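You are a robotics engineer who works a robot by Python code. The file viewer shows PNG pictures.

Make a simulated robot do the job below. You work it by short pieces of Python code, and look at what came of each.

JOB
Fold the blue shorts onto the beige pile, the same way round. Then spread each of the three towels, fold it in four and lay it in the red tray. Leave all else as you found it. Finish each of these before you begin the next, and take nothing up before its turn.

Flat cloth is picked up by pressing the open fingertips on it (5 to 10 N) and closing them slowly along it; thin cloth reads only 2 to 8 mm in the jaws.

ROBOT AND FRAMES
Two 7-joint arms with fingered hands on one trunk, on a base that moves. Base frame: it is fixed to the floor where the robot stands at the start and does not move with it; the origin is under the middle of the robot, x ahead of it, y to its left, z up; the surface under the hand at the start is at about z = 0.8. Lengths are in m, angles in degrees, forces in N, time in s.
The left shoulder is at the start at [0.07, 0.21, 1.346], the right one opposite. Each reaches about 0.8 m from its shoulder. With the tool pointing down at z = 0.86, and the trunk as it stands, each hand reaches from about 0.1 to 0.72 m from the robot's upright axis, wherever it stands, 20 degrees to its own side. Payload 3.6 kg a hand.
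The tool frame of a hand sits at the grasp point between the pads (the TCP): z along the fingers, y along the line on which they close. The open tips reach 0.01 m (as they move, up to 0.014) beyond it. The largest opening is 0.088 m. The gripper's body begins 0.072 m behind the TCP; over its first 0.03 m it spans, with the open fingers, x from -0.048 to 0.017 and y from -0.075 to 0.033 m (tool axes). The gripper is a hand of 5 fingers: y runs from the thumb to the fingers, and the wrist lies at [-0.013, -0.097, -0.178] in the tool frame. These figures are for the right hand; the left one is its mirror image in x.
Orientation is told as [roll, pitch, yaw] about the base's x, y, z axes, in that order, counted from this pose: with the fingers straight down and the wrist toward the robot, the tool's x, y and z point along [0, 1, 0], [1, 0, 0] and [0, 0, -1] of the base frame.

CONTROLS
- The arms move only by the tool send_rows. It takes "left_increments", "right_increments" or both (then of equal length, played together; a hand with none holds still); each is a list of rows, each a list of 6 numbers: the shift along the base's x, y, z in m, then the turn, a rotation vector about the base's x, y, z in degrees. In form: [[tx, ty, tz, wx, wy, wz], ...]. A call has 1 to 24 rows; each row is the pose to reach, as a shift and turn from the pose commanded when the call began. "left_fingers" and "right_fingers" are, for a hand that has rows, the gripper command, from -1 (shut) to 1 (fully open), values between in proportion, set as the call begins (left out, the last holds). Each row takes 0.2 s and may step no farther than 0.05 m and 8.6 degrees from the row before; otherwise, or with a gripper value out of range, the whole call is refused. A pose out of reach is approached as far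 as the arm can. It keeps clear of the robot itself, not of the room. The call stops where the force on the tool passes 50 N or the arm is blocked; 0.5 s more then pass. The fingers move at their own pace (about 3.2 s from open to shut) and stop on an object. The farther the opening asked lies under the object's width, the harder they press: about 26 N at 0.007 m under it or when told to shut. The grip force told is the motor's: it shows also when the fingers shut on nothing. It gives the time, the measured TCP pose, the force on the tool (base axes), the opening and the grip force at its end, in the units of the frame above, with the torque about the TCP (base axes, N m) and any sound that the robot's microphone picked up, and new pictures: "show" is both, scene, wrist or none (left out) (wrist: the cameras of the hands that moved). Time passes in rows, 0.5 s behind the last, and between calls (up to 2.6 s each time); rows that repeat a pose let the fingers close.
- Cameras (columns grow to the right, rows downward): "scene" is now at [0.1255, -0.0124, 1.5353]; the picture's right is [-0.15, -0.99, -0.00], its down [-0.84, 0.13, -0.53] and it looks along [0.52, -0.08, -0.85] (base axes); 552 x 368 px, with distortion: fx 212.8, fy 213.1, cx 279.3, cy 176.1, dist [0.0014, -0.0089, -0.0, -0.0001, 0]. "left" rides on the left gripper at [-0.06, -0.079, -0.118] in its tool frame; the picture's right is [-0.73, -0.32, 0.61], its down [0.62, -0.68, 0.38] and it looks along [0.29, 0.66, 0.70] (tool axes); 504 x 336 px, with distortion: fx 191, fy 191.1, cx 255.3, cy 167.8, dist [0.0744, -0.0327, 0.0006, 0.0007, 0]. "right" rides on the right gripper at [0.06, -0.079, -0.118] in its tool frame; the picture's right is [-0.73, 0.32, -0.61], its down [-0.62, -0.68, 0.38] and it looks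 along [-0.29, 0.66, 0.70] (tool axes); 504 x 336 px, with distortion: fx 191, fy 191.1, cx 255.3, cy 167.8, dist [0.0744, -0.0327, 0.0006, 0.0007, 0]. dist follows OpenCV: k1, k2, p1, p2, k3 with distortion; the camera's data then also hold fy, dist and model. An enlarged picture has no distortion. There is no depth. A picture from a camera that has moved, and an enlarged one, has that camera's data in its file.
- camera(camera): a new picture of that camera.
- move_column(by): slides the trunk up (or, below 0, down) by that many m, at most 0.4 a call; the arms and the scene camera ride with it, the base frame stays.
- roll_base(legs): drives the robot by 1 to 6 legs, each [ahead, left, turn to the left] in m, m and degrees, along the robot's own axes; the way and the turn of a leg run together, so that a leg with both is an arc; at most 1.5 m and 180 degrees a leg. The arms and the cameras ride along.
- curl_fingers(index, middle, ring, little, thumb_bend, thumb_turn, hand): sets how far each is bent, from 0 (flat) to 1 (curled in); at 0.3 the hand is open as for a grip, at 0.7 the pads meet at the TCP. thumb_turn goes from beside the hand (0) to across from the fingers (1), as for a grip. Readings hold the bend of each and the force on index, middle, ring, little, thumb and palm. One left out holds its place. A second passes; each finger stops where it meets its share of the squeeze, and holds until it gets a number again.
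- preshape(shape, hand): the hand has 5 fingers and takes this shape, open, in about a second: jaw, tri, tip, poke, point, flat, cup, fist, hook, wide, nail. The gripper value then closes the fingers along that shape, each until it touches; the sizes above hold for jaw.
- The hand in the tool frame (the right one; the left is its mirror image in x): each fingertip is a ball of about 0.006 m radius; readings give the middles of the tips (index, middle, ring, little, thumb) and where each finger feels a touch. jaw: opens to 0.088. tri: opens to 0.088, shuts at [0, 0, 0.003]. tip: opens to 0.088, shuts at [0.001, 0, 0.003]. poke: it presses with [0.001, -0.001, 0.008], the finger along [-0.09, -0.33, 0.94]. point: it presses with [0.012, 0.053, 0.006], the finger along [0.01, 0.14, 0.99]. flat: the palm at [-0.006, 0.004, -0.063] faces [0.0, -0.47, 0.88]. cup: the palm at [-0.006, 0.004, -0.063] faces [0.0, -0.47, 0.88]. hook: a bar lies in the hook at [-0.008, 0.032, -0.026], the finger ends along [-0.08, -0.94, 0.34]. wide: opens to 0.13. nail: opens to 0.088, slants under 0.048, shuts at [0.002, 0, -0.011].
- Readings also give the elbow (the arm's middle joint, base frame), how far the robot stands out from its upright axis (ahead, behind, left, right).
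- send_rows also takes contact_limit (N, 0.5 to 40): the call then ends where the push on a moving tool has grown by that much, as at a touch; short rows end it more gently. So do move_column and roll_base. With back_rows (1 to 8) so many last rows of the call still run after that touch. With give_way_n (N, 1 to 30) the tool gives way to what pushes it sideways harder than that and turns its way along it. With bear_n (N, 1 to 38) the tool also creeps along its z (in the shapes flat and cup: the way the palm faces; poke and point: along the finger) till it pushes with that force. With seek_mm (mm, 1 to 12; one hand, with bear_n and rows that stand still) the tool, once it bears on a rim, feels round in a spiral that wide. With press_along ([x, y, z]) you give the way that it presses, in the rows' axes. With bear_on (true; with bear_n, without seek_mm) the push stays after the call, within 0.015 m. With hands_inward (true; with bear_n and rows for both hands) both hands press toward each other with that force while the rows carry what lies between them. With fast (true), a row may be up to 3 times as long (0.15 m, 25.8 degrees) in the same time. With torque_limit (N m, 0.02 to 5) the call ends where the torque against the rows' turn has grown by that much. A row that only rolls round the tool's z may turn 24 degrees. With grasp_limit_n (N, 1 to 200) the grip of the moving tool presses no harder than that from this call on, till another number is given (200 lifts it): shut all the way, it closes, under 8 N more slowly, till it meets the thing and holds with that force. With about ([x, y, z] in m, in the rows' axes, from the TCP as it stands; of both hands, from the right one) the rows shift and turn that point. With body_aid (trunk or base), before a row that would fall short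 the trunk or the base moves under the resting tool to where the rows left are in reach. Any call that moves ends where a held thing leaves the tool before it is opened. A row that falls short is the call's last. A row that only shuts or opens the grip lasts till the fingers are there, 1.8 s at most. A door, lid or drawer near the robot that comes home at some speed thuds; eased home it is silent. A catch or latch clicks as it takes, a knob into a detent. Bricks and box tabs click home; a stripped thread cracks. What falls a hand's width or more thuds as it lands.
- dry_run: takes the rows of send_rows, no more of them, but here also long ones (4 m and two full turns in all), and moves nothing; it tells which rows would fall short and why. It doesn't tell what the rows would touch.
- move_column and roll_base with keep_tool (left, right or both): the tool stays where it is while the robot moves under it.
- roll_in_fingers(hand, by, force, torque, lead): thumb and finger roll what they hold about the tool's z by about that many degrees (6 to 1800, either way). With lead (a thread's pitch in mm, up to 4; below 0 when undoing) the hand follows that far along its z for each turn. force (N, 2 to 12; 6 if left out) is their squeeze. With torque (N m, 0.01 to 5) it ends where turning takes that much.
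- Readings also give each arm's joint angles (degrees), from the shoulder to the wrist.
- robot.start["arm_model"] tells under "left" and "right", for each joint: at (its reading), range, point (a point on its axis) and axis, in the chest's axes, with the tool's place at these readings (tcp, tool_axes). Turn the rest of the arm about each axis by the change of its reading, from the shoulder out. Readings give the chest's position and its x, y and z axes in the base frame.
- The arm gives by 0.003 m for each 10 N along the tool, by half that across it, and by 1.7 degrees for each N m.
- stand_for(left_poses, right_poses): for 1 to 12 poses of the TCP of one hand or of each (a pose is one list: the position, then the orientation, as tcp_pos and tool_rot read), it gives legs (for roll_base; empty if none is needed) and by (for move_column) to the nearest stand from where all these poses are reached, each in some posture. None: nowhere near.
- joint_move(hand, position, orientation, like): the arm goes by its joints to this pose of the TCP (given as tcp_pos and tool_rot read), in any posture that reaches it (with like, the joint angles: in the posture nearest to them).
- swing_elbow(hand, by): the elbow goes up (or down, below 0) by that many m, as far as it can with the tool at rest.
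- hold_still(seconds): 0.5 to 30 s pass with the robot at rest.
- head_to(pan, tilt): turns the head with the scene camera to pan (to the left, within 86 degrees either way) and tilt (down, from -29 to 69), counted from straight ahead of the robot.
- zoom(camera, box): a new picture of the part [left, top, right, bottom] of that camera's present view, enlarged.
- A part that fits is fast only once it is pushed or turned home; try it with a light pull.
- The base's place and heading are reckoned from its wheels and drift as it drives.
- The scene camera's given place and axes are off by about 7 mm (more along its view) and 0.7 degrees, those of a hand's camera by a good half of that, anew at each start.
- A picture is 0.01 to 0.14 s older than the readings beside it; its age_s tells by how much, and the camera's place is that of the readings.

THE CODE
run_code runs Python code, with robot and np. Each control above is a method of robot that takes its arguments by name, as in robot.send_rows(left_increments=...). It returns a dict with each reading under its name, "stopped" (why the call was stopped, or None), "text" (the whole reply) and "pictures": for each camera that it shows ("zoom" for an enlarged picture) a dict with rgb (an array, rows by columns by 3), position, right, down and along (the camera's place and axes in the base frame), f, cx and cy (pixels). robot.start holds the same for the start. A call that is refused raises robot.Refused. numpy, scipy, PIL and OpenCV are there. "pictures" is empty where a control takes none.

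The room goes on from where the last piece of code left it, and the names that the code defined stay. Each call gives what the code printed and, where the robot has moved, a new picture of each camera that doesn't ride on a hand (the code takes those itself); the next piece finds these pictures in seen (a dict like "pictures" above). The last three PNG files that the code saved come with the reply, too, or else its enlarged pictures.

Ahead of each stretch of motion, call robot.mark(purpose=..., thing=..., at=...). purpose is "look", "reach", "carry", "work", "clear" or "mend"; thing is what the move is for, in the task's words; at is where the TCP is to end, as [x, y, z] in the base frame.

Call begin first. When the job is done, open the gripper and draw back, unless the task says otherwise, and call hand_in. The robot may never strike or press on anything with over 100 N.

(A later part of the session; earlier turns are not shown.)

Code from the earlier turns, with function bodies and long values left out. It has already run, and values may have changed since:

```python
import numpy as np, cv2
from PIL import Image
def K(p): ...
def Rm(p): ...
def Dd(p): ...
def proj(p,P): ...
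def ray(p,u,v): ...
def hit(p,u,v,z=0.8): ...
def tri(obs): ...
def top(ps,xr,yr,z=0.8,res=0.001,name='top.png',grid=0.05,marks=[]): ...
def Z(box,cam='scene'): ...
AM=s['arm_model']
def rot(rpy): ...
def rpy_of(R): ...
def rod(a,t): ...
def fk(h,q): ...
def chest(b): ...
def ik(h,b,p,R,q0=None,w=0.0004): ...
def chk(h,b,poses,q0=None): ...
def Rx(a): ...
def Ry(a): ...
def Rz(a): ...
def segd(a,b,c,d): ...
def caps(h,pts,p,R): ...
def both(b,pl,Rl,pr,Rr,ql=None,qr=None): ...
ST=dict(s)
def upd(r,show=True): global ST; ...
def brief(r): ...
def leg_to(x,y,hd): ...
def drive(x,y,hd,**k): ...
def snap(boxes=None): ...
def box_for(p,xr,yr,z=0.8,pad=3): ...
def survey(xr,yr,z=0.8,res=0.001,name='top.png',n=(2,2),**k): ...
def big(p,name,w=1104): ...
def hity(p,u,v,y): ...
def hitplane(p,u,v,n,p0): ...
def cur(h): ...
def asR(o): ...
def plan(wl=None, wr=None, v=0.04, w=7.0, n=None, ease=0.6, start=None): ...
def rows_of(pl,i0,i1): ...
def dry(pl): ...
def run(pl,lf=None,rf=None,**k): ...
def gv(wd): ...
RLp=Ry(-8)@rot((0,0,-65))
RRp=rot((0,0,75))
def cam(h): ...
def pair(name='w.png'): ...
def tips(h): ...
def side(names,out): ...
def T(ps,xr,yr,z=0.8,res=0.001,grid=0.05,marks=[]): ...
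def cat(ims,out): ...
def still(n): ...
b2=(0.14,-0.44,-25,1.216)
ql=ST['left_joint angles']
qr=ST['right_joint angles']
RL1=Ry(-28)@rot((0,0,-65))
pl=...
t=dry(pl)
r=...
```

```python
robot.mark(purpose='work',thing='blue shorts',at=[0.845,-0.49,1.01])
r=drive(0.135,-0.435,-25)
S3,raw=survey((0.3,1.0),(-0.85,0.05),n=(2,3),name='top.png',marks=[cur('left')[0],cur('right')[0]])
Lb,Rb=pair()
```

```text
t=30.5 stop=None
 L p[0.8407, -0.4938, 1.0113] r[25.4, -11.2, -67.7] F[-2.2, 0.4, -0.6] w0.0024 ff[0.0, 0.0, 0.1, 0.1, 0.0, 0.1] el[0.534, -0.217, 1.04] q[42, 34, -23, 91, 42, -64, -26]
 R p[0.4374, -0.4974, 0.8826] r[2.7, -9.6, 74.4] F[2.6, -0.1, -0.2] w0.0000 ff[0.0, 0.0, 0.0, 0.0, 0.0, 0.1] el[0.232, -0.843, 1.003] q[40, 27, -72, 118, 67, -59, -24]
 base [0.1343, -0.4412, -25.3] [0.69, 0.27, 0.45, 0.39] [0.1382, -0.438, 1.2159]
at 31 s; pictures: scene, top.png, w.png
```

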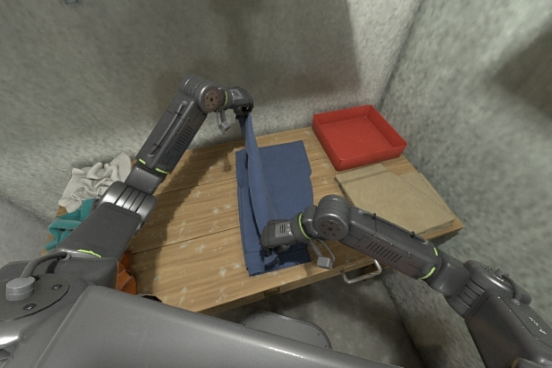

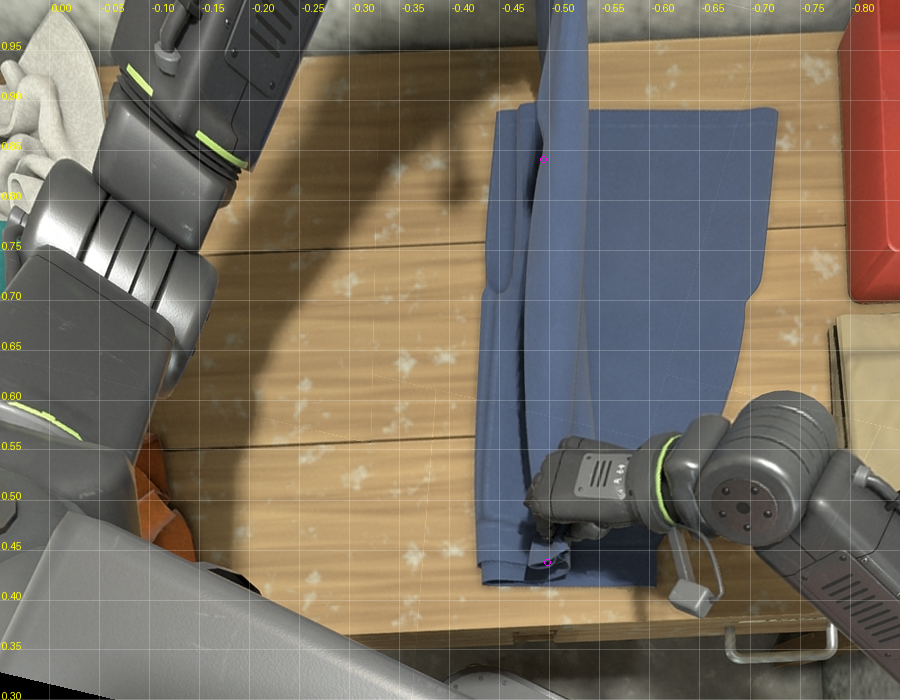

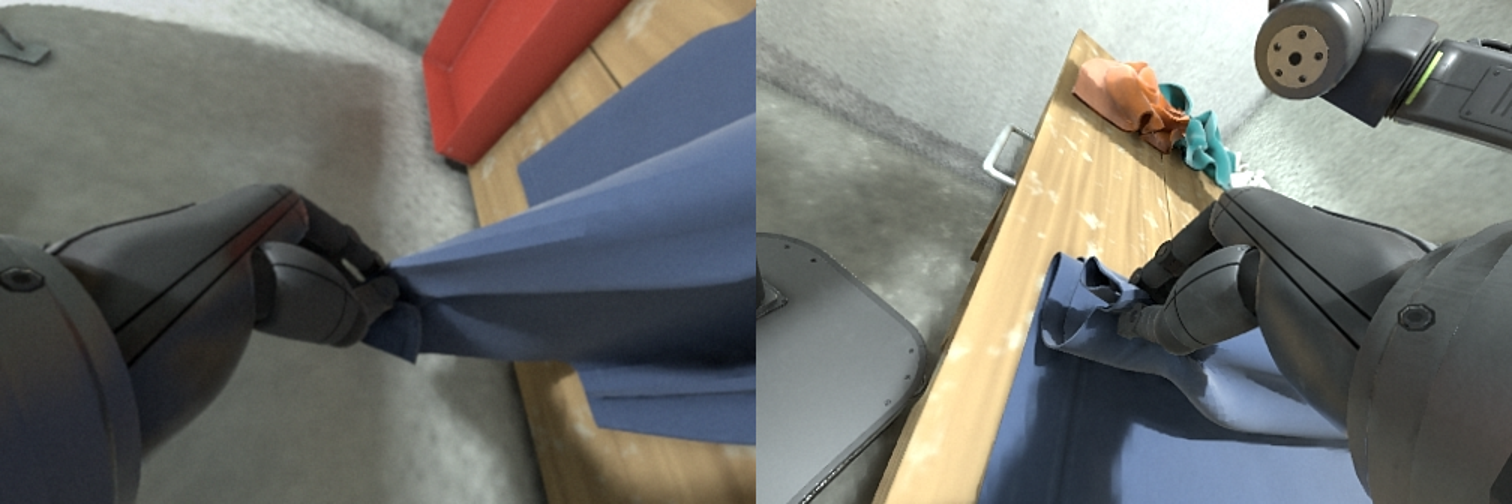

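```python
robot.mark(purpose='mend',thing='blue shorts',at=[0.83,-0.395,1.03])
pl=plan([((0.83,-0.392,1.028),RL1)],[((0.432,-0.39,0.903),Rx(10)@RRp)],v=0.025)
t=dry(pl)
both((0.134,-0.441,-25.3,1.216),(0.83,-0.395,1.03),RL1,(0.432,-0.39,0.903),Rx(10)@RRp,ST['left_joint angles'],ST['right_joint angles'])
if 'every row' in t:
    r=run(pl)
    S3,raw=survey((0.3,1.0),(-0.85,-0.15),n=(2,2),name='top.png',marks=[cur('left')[0],cur('right')[0]])
    Lb,Rb=pair()
```

```text
dry N=6: every row is in reach
L 0.000 0.0 [ 32  47 -12  99  55 -64 -32] [ 0.51 -0.14  1.05] | R 0.000 0.0 [ 39   8 -77 114  53 -64 -10] [ 0.28 -0.76  0.98] clear 0.154
t=32.3 stop=None
 L p[0.83, -0.3924, 1.0282] r[25.9, -11.6, -67.8] F[-0.5, 0.5, -0.4] w0.0024 ff[0.0, 0.0, 0.0, 0.0, 0.1, 0.0] el[0.507, -0.136, 1.052] q[32, 48, -13, 99, 55, -63, -31]
 R p[0.4318, -0.3899, 0.9033] r[2.5, -9.7, 75.1] F[0.5, -0.1, -0.8] w0.0000 ff[0.0, 0.0, 0.0, 0.1, 0.1, 0.0] el[0.281, -0.765, 0.985] q[40, 10, -77, 115, 54, -64, -10]
 extra {"left joints allow a turn about the tool's z of": [120.0, -80.0], "right joints allow a turn about the tool's z of": [40.0, -110.0]}
at 33 s; pictures: scene, top.png, w.png
```

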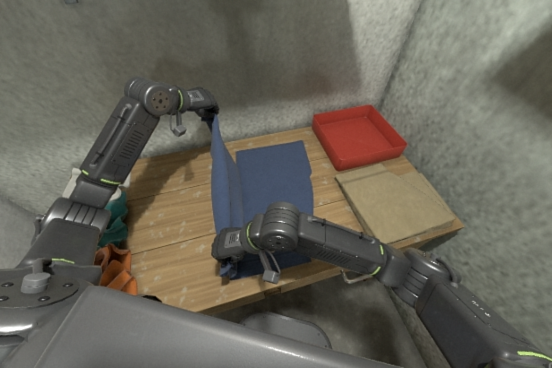

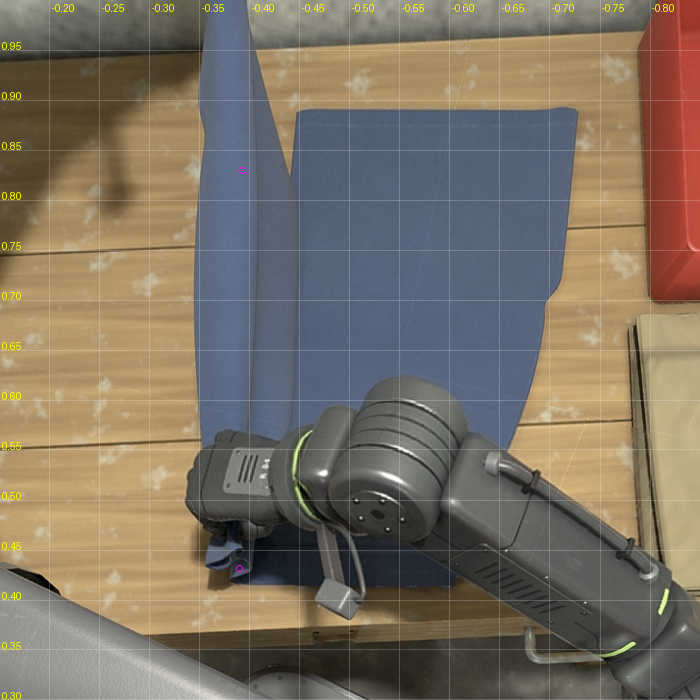

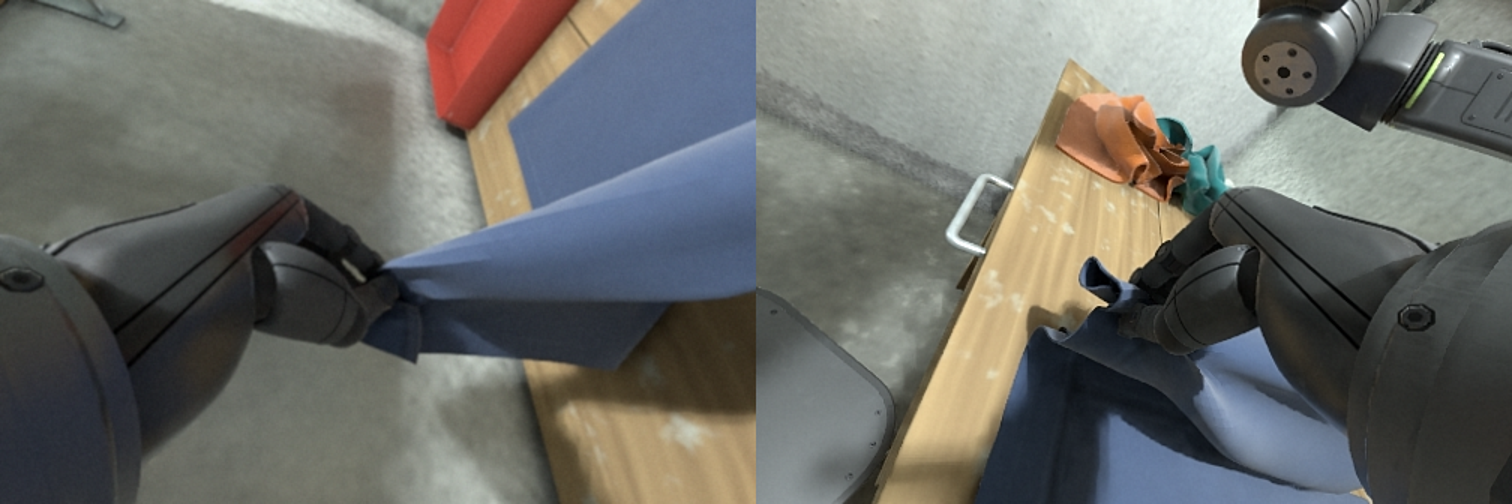

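```python
robot.mark(purpose='work',thing='blue shorts',at=[0.836,-0.625,0.825])
RL2=Ry(-25)@rot((0,0,-65))
pl=plan([((0.832,-0.45,0.985),RL1),((0.835,-0.54,0.90),RL2),((0.836,-0.625,0.826),RL2)],
        [((0.432,-0.425,0.883),Rx(10)@RRp),((0.432,-0.467,0.85),Rx(10)@RRp),((0.432,-0.505,0.824),Rx(10)@RRp)],v=0.028)
t=dry(pl)
if 'every row' in t:
    r=run(pl)
    S3,raw=survey((0.3,1.0),(-0.85,-0.15),n=(2,2),name='top.png',marks=[cur('left')[0],cur('right')[0]])
    Lb,Rb=pair()
```

```text
dry N=13: every row is in reach
t=36.3 stop=None
 L p[0.8348, -0.6253, 0.8262] r[22.9, -10.1, -67.1] F[-2.6, 2.1, 1.1] w0.0024 ff[0.0, 0.0, 0.0, 0.1, 0.0, 0.1] el[0.51, -0.342, 1.0129] q[44, 10, -32, 52, 29, -36, -30]
 R p[0.4328, -0.506, 0.8247] r[2.4, -9.9, 74.5] F[2.3, 0.3, 1.5] w0.0000 ff[0.0, 0.1, 0.1, 0.0, 0.1, 0.0] el[0.213, -0.842, 0.993] q[36, 28, -76, 111, 67, -52, -32]
 extra {"left joints allow a turn about the tool's z of": [30.0, -80.0], "right joints allow a turn about the tool's z of": [80.0, -190.0]}
at 36 s; pictures: scene, top.png, w.png
```

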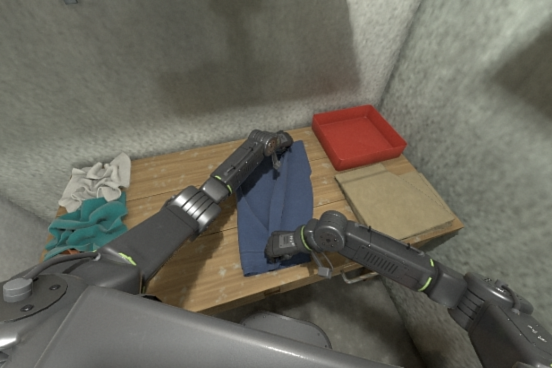

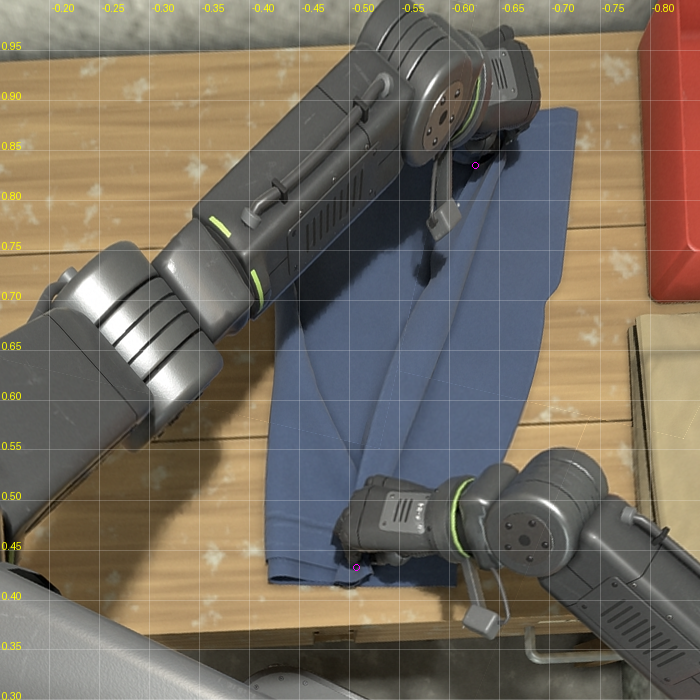

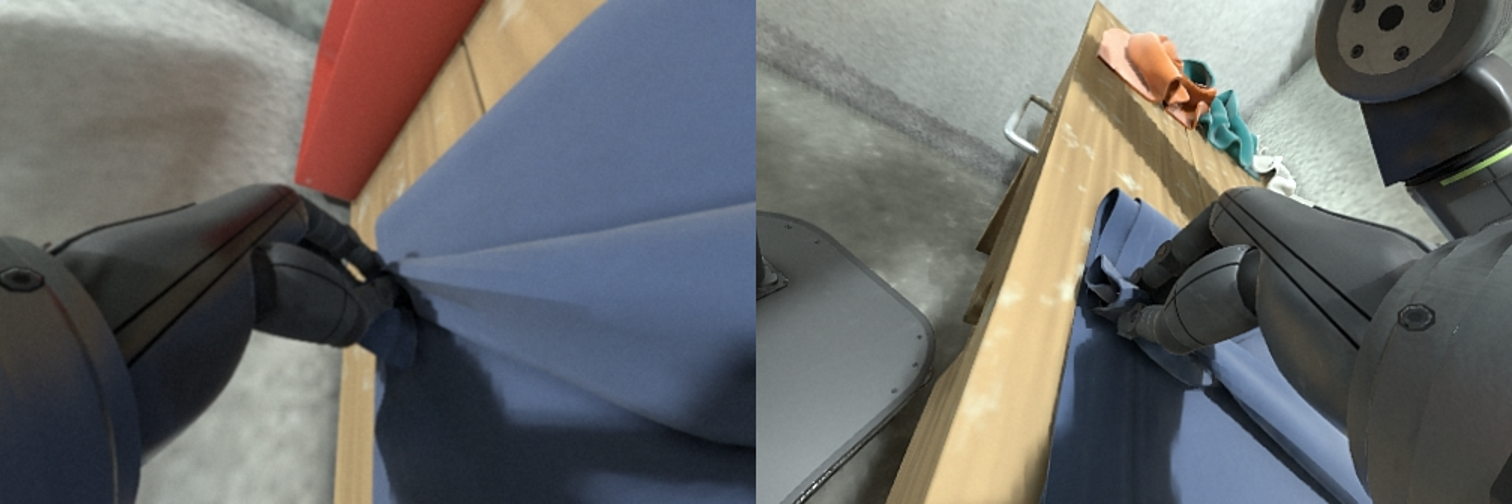

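```python
robot.mark(purpose='clear',thing='blue shorts',at=[0.836,-0.635,0.826])
rw=[[0,-0.002*i,0,0,0,0] for i in range(1,8)]
r=upd(robot.send_rows(left_increments=rw,right_increments=rw,left_fingers=gv(0.04),right_fingers=gv(0.04)))
S3,raw=survey((0.3,1.0),(-0.85,-0.15),n=(2,2),name='top.png',marks=[cur('left')[0],cur('right')[0]])
Lb,Rb=pair()
cat([Image.fromarray(Z([190,130,390,320],'left')['rgb']),Image.fromarray(Z([170,110,370,300],'right')['rgb'])],'a.png')
```

```text
t=38.8 stop=None
 L p[0.8361, -0.6398, 0.8257] r[23.0, -10.1, -67.0] F[0.3, 0.6, 0.4] w0.0400 ff[0.0, 0.0, 0.0, 0.0, 0.0, 0.0] el[0.5119, -0.357, 1.02] q[46, 7, -33, 47, 28, -34, -30]
 R p[0.4323, -0.5196, 0.8238] r[2.5, -9.8, 74.5] F[-0.1, 0.7, -0.4] w0.0408 ff[0.1, 0.0, 0.1, 0.1, 0.0, 0.0] el[0.207, -0.85, 0.997] q[37, 30, -75, 111, 69, -52, -35]
 extra {"left joints allow a turn about the tool's z of": [30.0, -80.0], "right joints allow a turn about the tool's z of": [80.0, -180.0]}
at 39 s; pictures: scene, top.png, w.png, a.png
```

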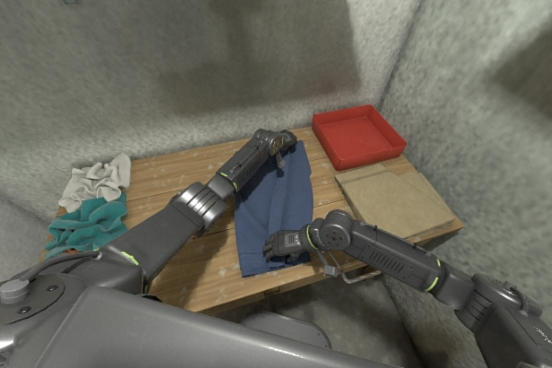

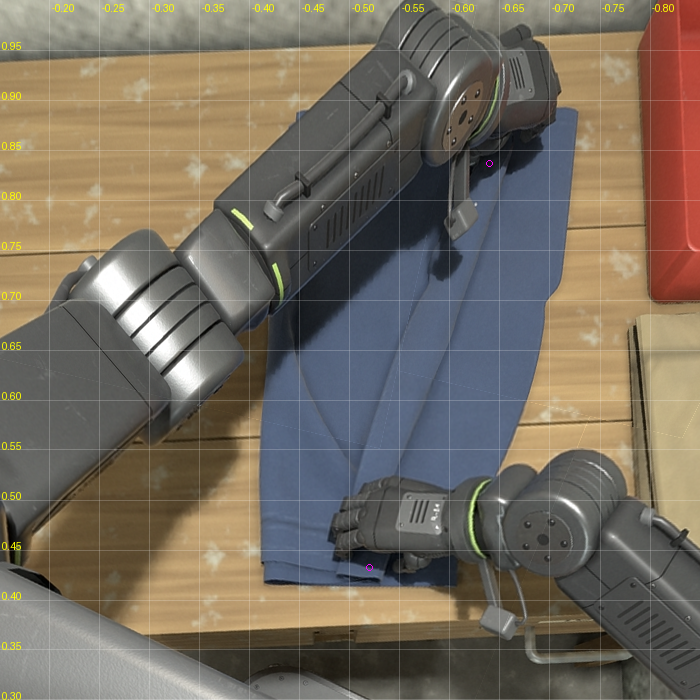

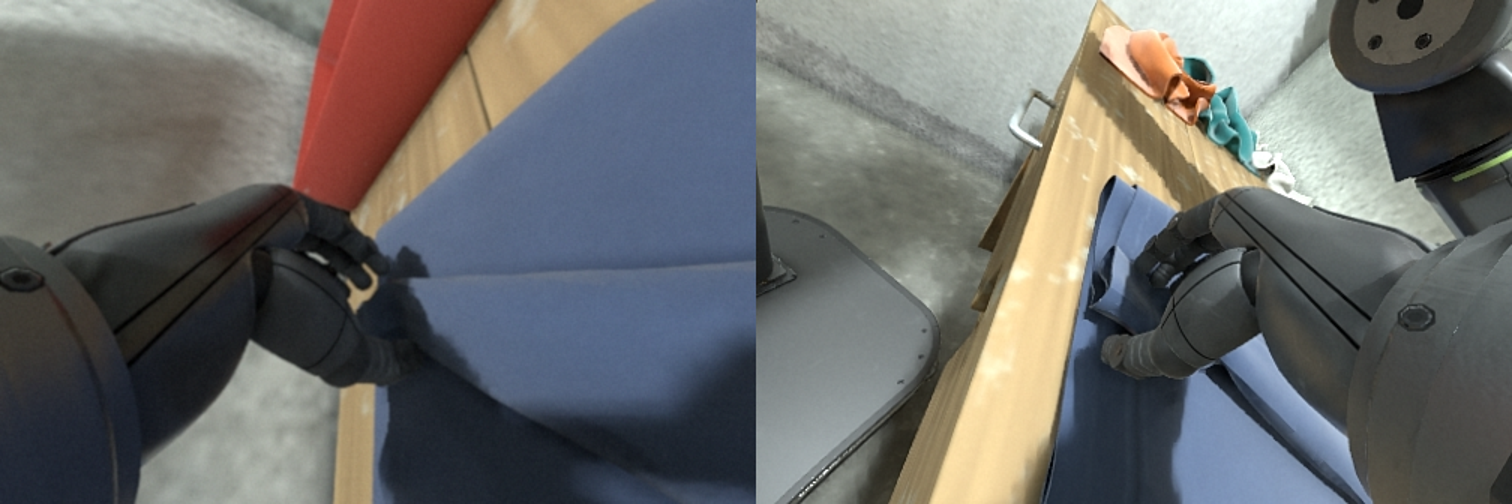

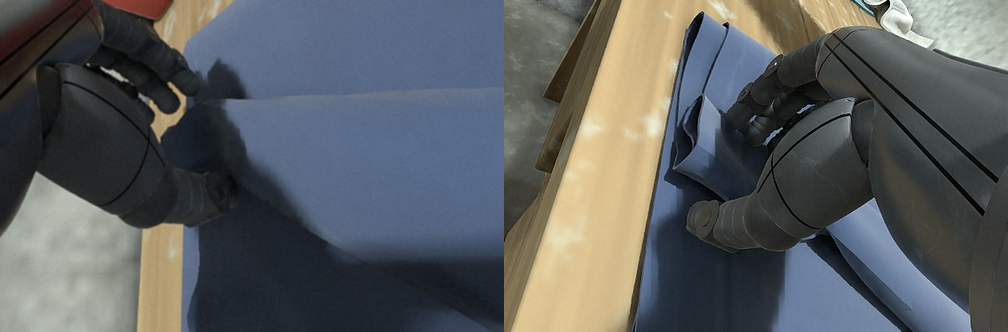

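```python
robot.mark(purpose='clear',thing='blue shorts',at=[0.72,-0.36,0.93])
pl=plan([((0.825,-0.625,0.87),RL2),((0.70,-0.36,0.93),rot((0,0,-60)))],[((0.432,-0.53,0.86),None),((0.42,-0.60,0.93),rot((0,0,70)))])
t=dry(pl)
if 'every row' in t:
    r=run(pl)
    S3,raw=survey((0.36,0.94),(-0.78,-0.36),n=(3,2),name='top.png',res=0.0006)
    Lb,Rb=pair()
```

```text
dry N=10: every row is in reach
t=41.5 stop=None
 L p[0.6998, -0.3601, 0.9301] r[-0.1, 0.2, -60.0] F[0.0, -0.4, -0.5] w0.0400 ff[0.0, 0.0, 0.0, 0.0, 0.0, 0.0] el[0.451, -0.074, 1.052] q[10, 57, -9, 111, 68, -68, -12]
 R p[0.4207, -0.5991, 0.93] r[0.3, -0.1, 70.0] F[-0.3, 0.4, 0.5] w0.0408 ff[0.0, 0.1, 0.1, 0.1, 0.1, 0.0] el[0.202, -0.907, 1.06] q[48, 42, -68, 129, 73, -67, -19]
 extra {"left joints allow a turn about the tool's z of": [100.0, -50.0], "right joints allow a turn about the tool's z of": [50.0, -190.0]}
at 41 s; pictures: scene, top.png, w.png
```

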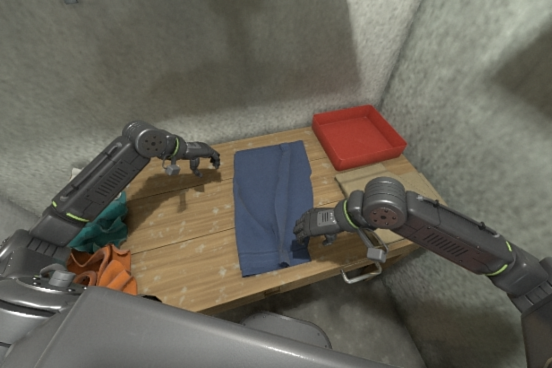

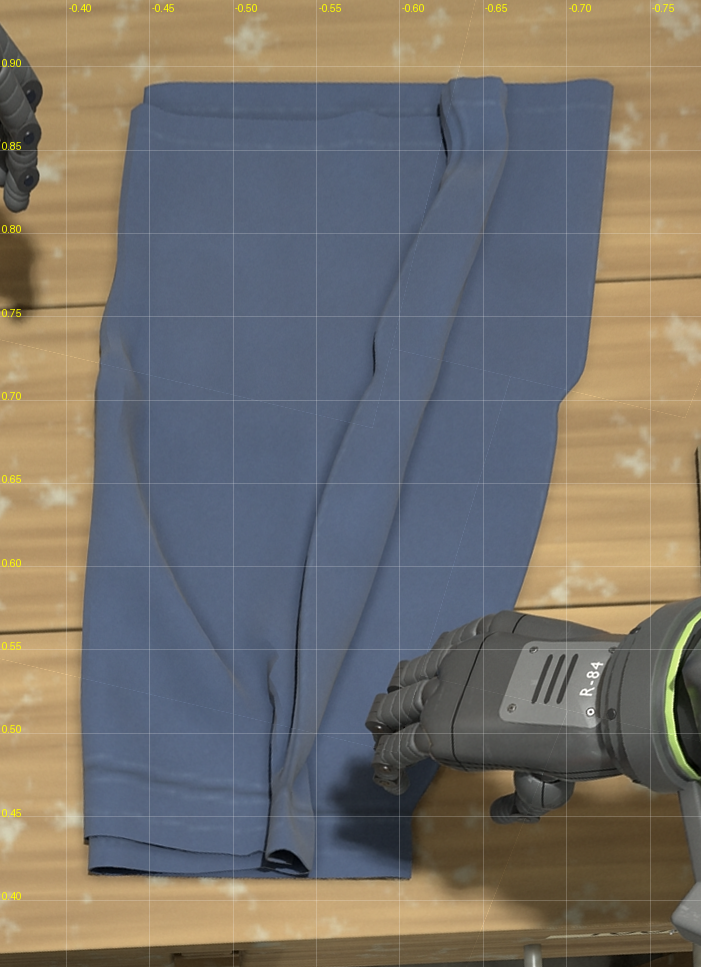

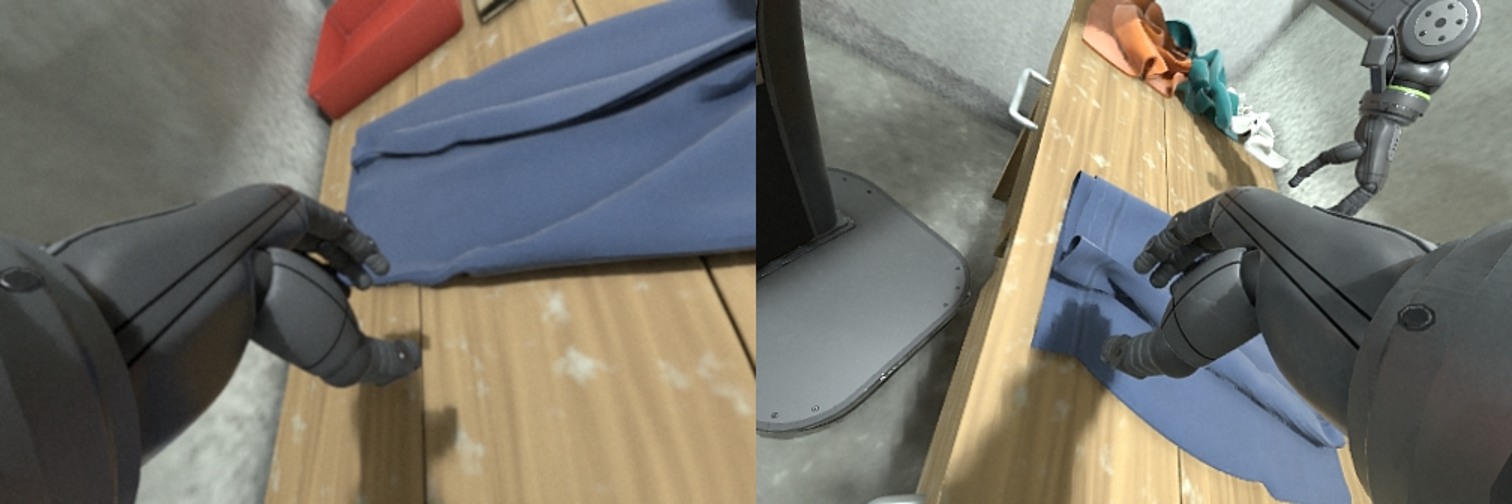

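```python
z=Z([175,105,285,245],'right');big(z,'a.png',800)
z2=Z([225,30,504,200],'left');big(z2,'b.png',1100)
print(z['position'],ST['left_fingertips'],ST['right_fingertips'])
```

```text
[ 0.3389 -0.6532  1.048 ] [[-0.0054, 0.0256, 0.0026], [0.0093, 0.0262, 0.0027], [0.023, 0.0267, 0.0005], [0.036, 0.0276, -0.0099], [0.0001, -0.0264, 0.0027]] [[0.0056, 0.0259, 0.0032], [-0.0086, 0.0252, 0.003], [-0.0236, 0.0275, -0.0001], [-0.0357, 0.0285, -0.0103], [0.0001, -0.0267, 0.0018]]
at 41 s; pictures: a.png, b.png
```

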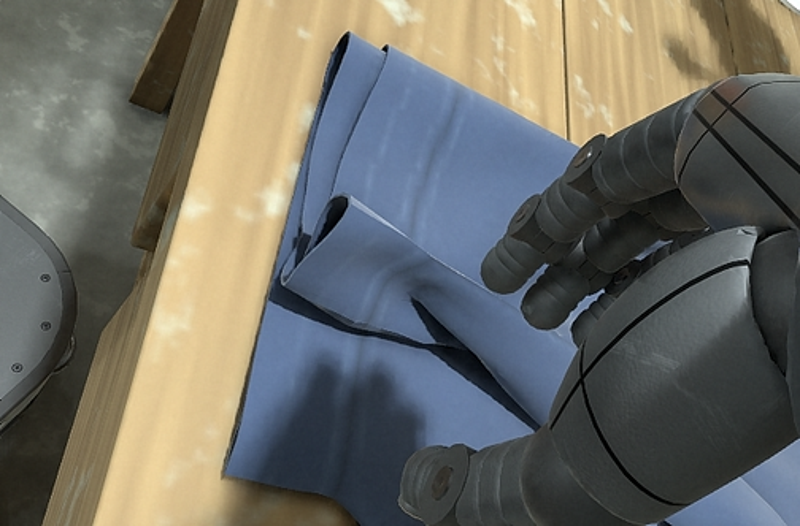

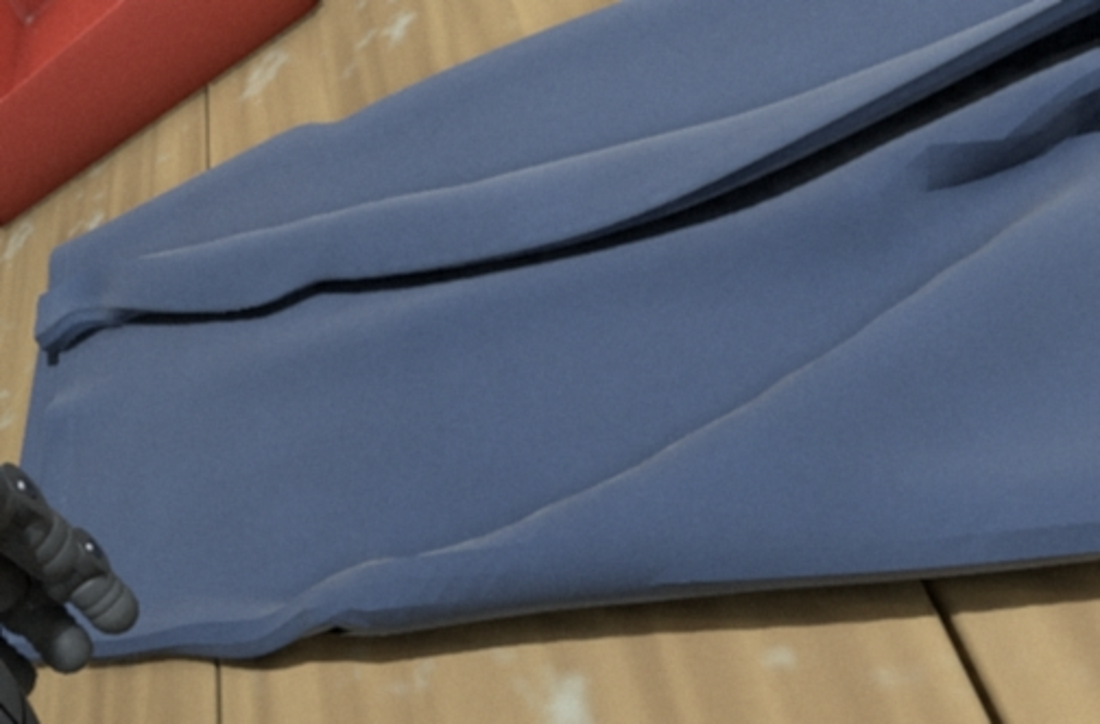

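```python
def tcp_for(h,R,pt,i=1,zb=None):
    ft=np.array(ST[h+'_fingertips'])@R.T
    p=np.array(pt,float)-ft[i]
    if zb is not None: p[2]=zb+0.006-ft[:,2].min()
    return p
RLs=Rx(5)@Ry(-4)@rot((0,0,-80));RRs=Rx(-15)@rot((0,0,80))
l0=tcp_for('left',RLs,(0.785,-0.575,0),1,0.807);l1=tcp_for('left',RLs,(0.775,-0.70,0),1,0.806)
r0=tcp_for('right',RRs,(0.485,-0.503,0),1,0.807);r1=tcp_for('right',RRs,(0.48,-0.635,0),1,0.806)
print(l0,l1,r0,r1)
b=(0.134,-0.441,-25.3,1.216)
both(b,l0,RLs,r0,RRs,ST['left_joint angles'],ST['right_joint angles']);both(b,l1,RLs,r1,RRs,ST['left_joint angles'],ST['right_joint angles'])
up=np.array([0,0,1.])
plA=plan([(l0+[0,0.02,0.025],RLs),(l0,RLs)],[(r0+[0,0.005,0.03],RRs),(r0,RRs)],v=0.035)
plB=plan([(l1,RLs)],[(r1,RRs)],v=0.015,start={'left':(l0,RLs),'right':(r0,RRs)})
dry(plA);dry(plan([(l0,RLs),(l1,RLs)],[(r0,RRs),(r1,RRs)]))
```

```text
[ 0.7711 -0.5511  0.8179] [ 0.7611 -0.6761  0.8169] [ 0.4722 -0.5248  0.8229] [ 0.4672 -0.6568  0.8219]
L 0.000 0.0 [ 42  21 -33  61  55 -64 -44] [ 0.52 -0.29  1.02] | R 0.000 0.0 [ 50  15 -84 103  57 -72 -23] [ 0.3  -0.81  1.02] clear 0.135
L 0.000 0.1 [ 56   0 -35  31  49 -55 -46] [ 0.52 -0.41  1.06] | R 0.000 0.0 [ 50  34 -78 106  67 -69 -40] [ 0.24 -0.89  1.05] clear 0.137
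dry N=8: every row is in reach
dry N=11: every row is in reach
at 41 s; pictures: scene
```

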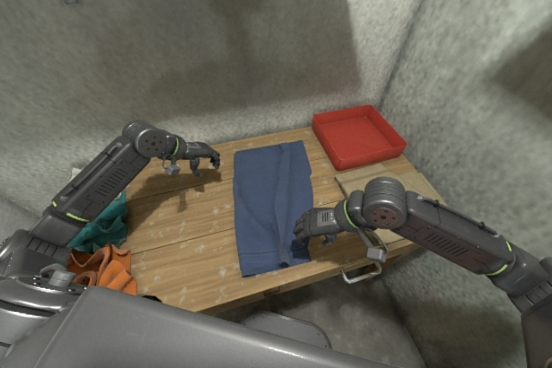

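```python
robot.mark(purpose='mend',thing='blue shorts',at=list(map(float,l1)))
r=run(plA)
if not r['stopped']:
    plB=plan([(l1,RLs)],[(r1,RRs)],v=0.015)
    r=run(plB)
S3,raw=survey((0.36,0.94),(-0.78,-0.36),n=(3,2),name='top.png',res=0.0006)
Lb,Rb=pair()
```

```text
t=43.5 stop=None
 L p[0.7715, -0.5502, 0.8182] r[4.6, 4.2, -79.8] F[-0.5, 0.8, 0.8] w0.0400 ff[0.0, 0.1, 0.0, 0.1, 0.0, 0.0] el[0.532, -0.276, 1.027] q[45, 24, -41, 62, 60, -61, -41]
 R p[0.4713, -0.525, 0.8229] r[-2.7, 15.0, 79.6] F[0.2, -0.4, 1.0] w0.0408 ff[0.1, 0.0, 0.0, 0.0, 0.0, 0.0] el[0.315, -0.821, 1.056] q[58, 16, -93, 104, 62, -64, -18]
 extra {"left joints allow a turn about the tool's z of": [30.0, -110.0], "right joints allow a turn about the tool's z of": [50.0, -90.0]}
t=47.0 stop=None
 L p[0.7609, -0.6763, 0.8167] r[5.0, 4.0, -80.2] F[-0.2, 0.9, 0.6] w0.0408 ff[0.0, 0.1, 0.0, 0.1, 0.2, 0.1] el[0.528, -0.403, 1.068] q[57, 2, -43, 32, 55, -53, -44]
 R p[0.4671, -0.6566, 0.8219] r[-2.7, 14.7, 79.7] F[-0.9, 1.2, 2.6] w0.0384 ff[0.0, 0.0, 0.0, 0.0, 0.0, 0.1] el[0.25, -0.898, 1.085] q[61, 36, -91, 106, 73, -60, -37]
 extra {"left joints allow a turn about the tool's z of": [0.0, -90.0], "right joints allow a turn about the tool's z of": [70.0, -120.0]}
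at 47 s; pictures: scene, top.png, w.png
```

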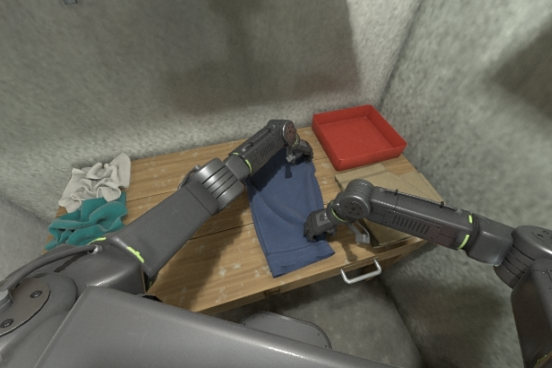

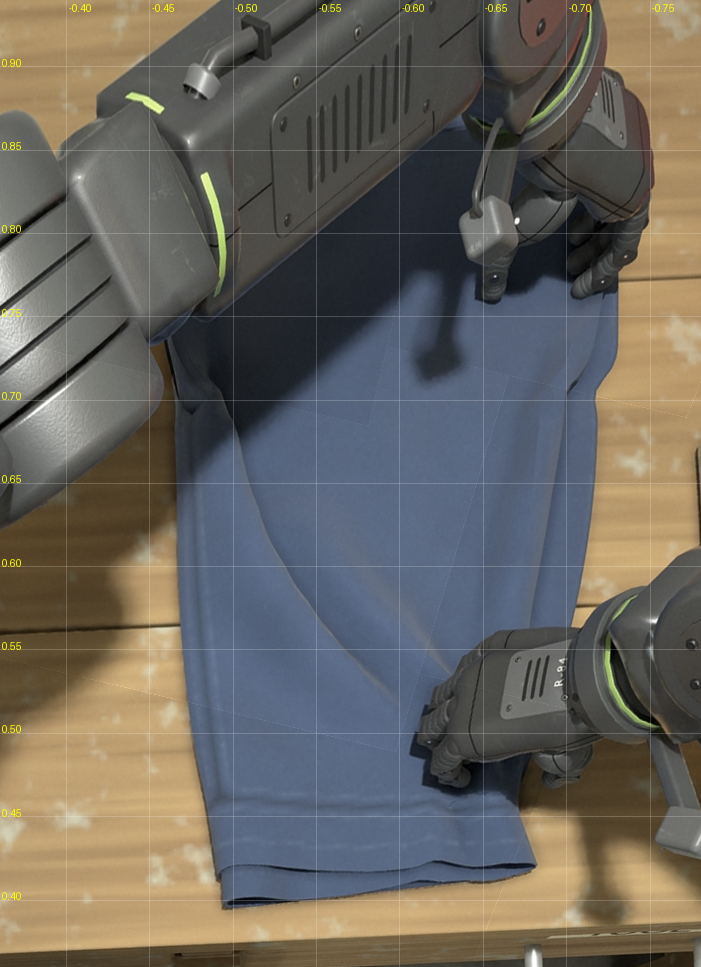

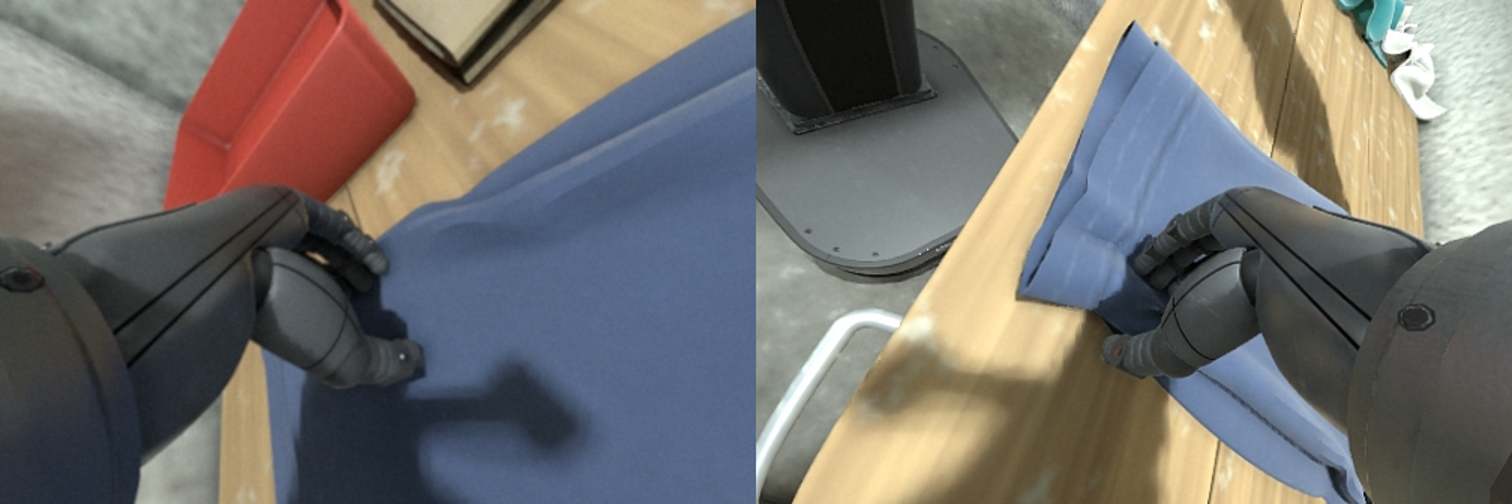

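```python
robot.mark(purpose='clear',thing='blue shorts',at=[0.467,-0.657,0.93])
r=upd(robot.move_column(by=0.11))
robot.mark(purpose='reach',thing='blue shorts',at=[0.41,-0.6,0.93])
r=drive(0.04,-0.46,-15)
S4,raw=survey((0.33,0.98),(-1.15,-0.36),n=(3,3),name='top.png',res=0.0007)
Lb,Rb=pair()
```

```text
t=49.0 stop=None
 L p[0.7612, -0.6773, 0.926] r[5.0, 4.1, -80.3] F[0.0, 0.4, 0.1] w0.0404 ff[0.0, 0.1, 0.1, 0.1, 0.0, 0.0] el[0.528, -0.403, 1.1791] q[58, 2, -45, 31, 56, -53, -44]
 R p[0.4676, -0.6577, 0.931] r[-2.7, 14.8, 79.7] F[-0.2, 0.1, 0.4] w0.0404 ff[0.0, 0.0, 0.0, 0.0, 0.0, 0.0] el[0.251, -0.898, 1.195] q[61, 36, -91, 106, 73, -60, -37]
t=51.0 stop=None
 L p[0.6983, -0.5794, 0.9259] r[4.9, 4.1, -69.9] F[-0.3, 0.2, 0.3] w0.0404 ff[0.0, 0.0, 0.0, 0.0, 0.1, 0.0] el[0.419, -0.351, 1.179] q[58, 2, -45, 31, 56, -53, -44]
 R p[0.4058, -0.6125, 0.9314] r[-2.7, 14.8, 90.0] F[-1.2, -0.7, 0.8] w0.0404 ff[0.0, 0.0, 0.1, 0.0, 0.0, 0.1] el[0.235, -0.888, 1.196] q[61, 36, -91, 106, 73, -60, -37]
 base [0.0395, -0.4563, -15.0] [0.73, 0.27, 0.28, 0.43] [0.0435, -0.4579, 1.3259]
at 51 s; pictures: scene, top.png, w.png
```

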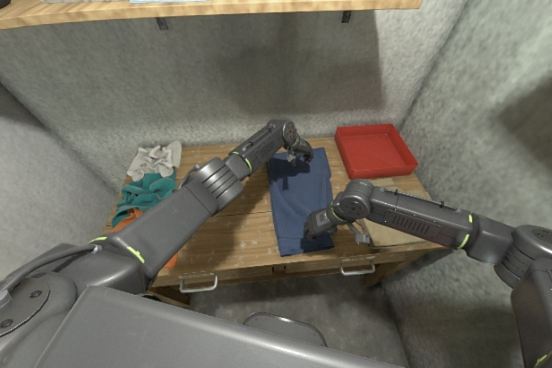

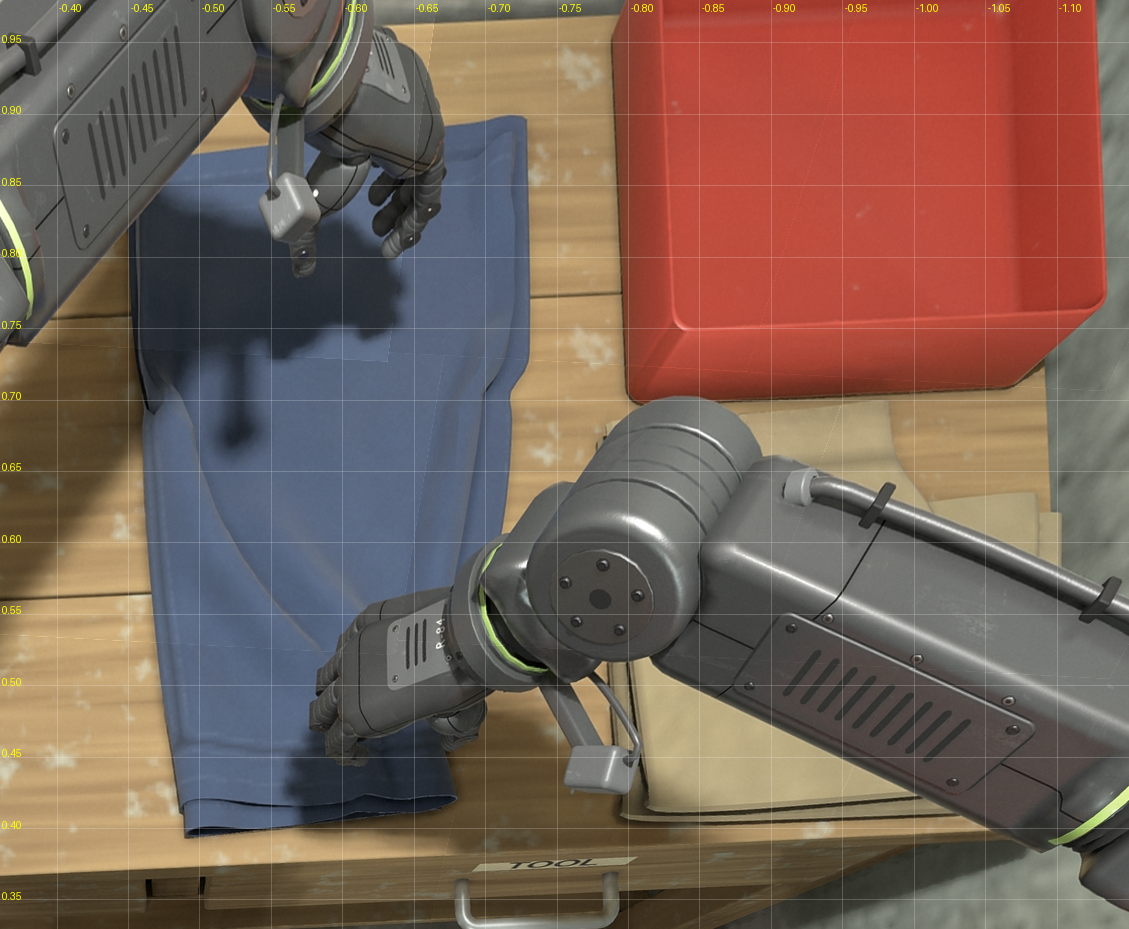

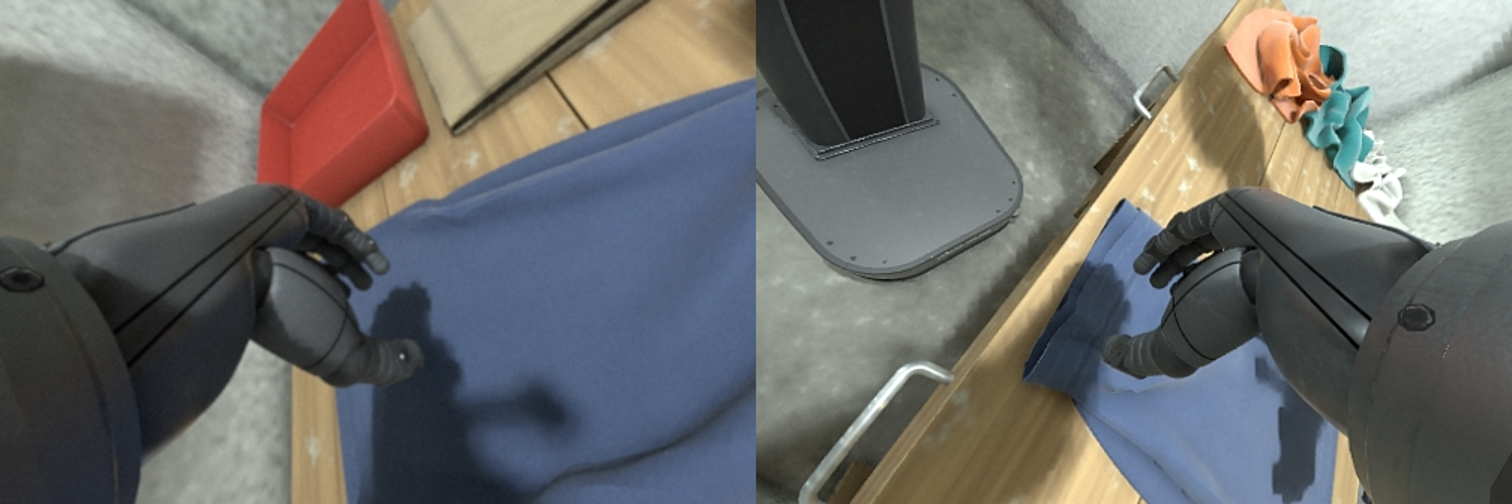

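```python
BOX={'sh12':((-1,-0.03),(-1.2,-0.85),(1.17,1.26)),'sh09':((-1,0.055),(-1.2,-0.85),(0.88,0.92)),'shtop':((-1,0.57),(-1.2,-0.85),(1.47,1.53)),
     'back':((0.66,1.1),(-0.85,0.6),(1.35,1.5)),'table':((0.36,0.96),(-1.09,0.16),(0.62,0.8)),'tray':((0.695,0.97),(-1.07,-0.785),(0.8,0.87))}
def envd(pts):
    out={}
    for k,B in BOX.items():
        lo=np.array([a[0] for a in B]);hi=np.array([a[1] for a in B])
        out[k]=np.linalg.norm(np.maximum(0,np.maximum(lo-pts,pts-hi)),axis=1).min()
    out['wallR']=(pts[:,1]-(-1.135+0.047*(pts[:,0]-0.38))).min()
    out['wallB']=((0.985-0.047*(pts[:,1]+0.3))-pts[:,0]).min()
    out['wallL']=(0.47-pts[:,1]).min()
    return out
def armclear(h,PT,p,R):
    best=(9,'')
    for i,(a,b_,rad) in enumerate(caps(h,PT,p,R)):
        if i==3: continue
        o=envd(a+(b_-a)*np.linspace(0,1,12)[:,None])
        for k,v in o.items():
            if i==2 and k in('table',):continue
            if v-rad<best[0]:best=(v-rad,k+str(i))
    return best
def swivels(h,b,p,R,angs=(15,30,45,60,75,90)):
    c,C=chest(b);sx=1 if h=='right' else -1
    S=c+C@np.array(AM[h]['point'][1]);W=np.array(p)+R@np.array([-0.013*sx,-0.097,-0.178])
    d=np.linalg.norm(W-S);n=(W-S)/d
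    if d>0.598: print(h,'far',round(d,3));return
    a=(0.308**2-0.2926**2+d*d)/(2*d);rr=np.sqrt(0.308**2-a*a)
    dn=np.array([0,0,-1.]);dn=dn-n*(dn@n);dn/=np.linalg.norm(dn);ou=np.cross(dn,n)*sx
    ax=R@np.array([0,0.603,0.798]);o=''
    for g in angs:
        E=S+n*a+rr*(np.cos(np.radians(g))*dn+np.sin(np.radians(g))*ou)
        j6=np.degrees(np.arccos(np.clip((W-E)@ax/0.2926,-1,1)))
        cl=armclear(h,[S,S,S,E,E,W,W],p,R)
        o+=' | %d: j6 %d %s %.2f %s'%(g,j6,np.round(E,2),cl[0],cl[1])
    print(h[0],'d%.2f'%d,o)
for b in((0.10,-0.52,-25,1.38),(0.10,-0.50,-35,1.38)):
  print(b)
  for nm,pl_,pr_,tl in(('top',(0.63,-0.80,1.27),(0.64,-0.95,1.27),50),('apex',(0.425,-0.815,1.06),(0.435,-0.965,1.06),10),('end',(0.65,-0.80,0.84),(0.66,-0.95,0.84),0)):
    bb=b if nm!='end' else b[:3]+(1.25,)
    RL=rot((0,-tl,-40));RR=rot((0,-tl,-8))
    print(nm);both(bb,pl_,RL,pr_,RR);swivels('right',bb,pr_,RR,(30,45,60,80))
```

```text
(0.1, -0.52, -25, 1.38)
top
L 0.000 0.0 [ 33   5 -39 111 -17 -57  35] [ 0.43 -0.43  1.14] | R 0.000 0.0 [ 37  32 -27 103  18 -36  26] [ 0.18 -0.96  1.18] clear 0.074
r d0.42  | 30: j6 34 [ 0.19 -0.92  1.16] 0.08 shtop0 | 45: j6 29 [ 0.17 -0.97  1.19] 0.08 shtop0 | 60: j6 27 [ 0.17 -1.    1.24] 0.07 shtop0 | 80: j6 26 [ 0.16 -1.03  1.31] 0.05 shtop0
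apex
L 0.000 0.0 [  5 -16 -48 106 -30 -79  26] [ 0.25 -0.47  1.09] | R 0.000 0.0 [ 10  59 -25 118  37 -50  26] [ 0.02 -1.    1.22] clear 0.055
r d0.36  | 30: j6 65 [ 0.05 -0.88  1.11] 0.02 sh120 | 45: j6 58 [ 0.03 -0.93  1.14] 0.00 sh120 | 60: j6 50 [ 0.02 -0.97  1.19] -0.01 sh120 | 80: j6 39 [ 0.02 -1.02  1.26] -0.01 sh120
end
L 0.000 0.0 [ 40  -2 -42  61   9 -59  26] [ 0.43 -0.48  1.03] | R 0.000 0.0 [ 48  10 -32  43  32 -49  -4] [ 0.28 -0.88  1.07] clear 0.048
r d0.58  | 30: j6 44 [ 0.28 -0.88  1.06] 0.02 tray2 | 45: j6 41 [ 0.28 -0.89  1.08] 0.02 tray2 | 60: j6 38 [ 0.28 -0.91  1.09] 0.02 tray2 | 80: j6 33 [ 0.29 -0.92  1.12] 0.02 tray2
(0.1, -0.5, -35, 1.38)
top
L 0.000 0.0 [ 30  11 -33 116 -19 -61  36] [ 0.45 -0.43  1.13] | R 0.000 0.0 [ 48  22 -37  90  24 -31  20] [ 0.17 -0.93  1.2 ] clear 0.074
r d0.46  | 30: j6 29 [ 0.18 -0.9   1.18] 0.09 sh120 | 45: j6 24 [ 0.17 -0.94  1.21] 0.08 sh120 | 60: j6 20 [ 0.16 -0.97  1.25] 0.08 sh120 | 80: j6 19 [ 0.15 -0.99  1.31] 0.06 shtop0
apex
L 0.000 0.0 [  3 -16 -40 109 -34 -79  26] [ 0.25 -0.47  1.09] | R 0.000 0.0 [ 24  44 -33 108  42 -55  12] [ 0.02 -0.95  1.18] clear 0.055
r d0.40  | 30: j6 63 [ 0.05 -0.87  1.12] 0.02 sh120 | 45: j6 56 [ 0.03 -0.92  1.15] -0.00 sh120 | 60: j6 48 [ 0.02 -0.96  1.19] -0.01 sh120 | 80: j6 37 [ 0.02 -1.    1.26] -0.01 sh120
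end
L 0.000 0.0 [ 36   8 -38  70   9 -63  30] [ 0.46 -0.46  1.02] | R 0.013 2.4 [ 62  -7 -31  11  38 -35 -21] [ 0.3  -0.83  1.13] clear 0.048
right far 0.619
at 51 s; pictures: none, as the robot has not moved
```

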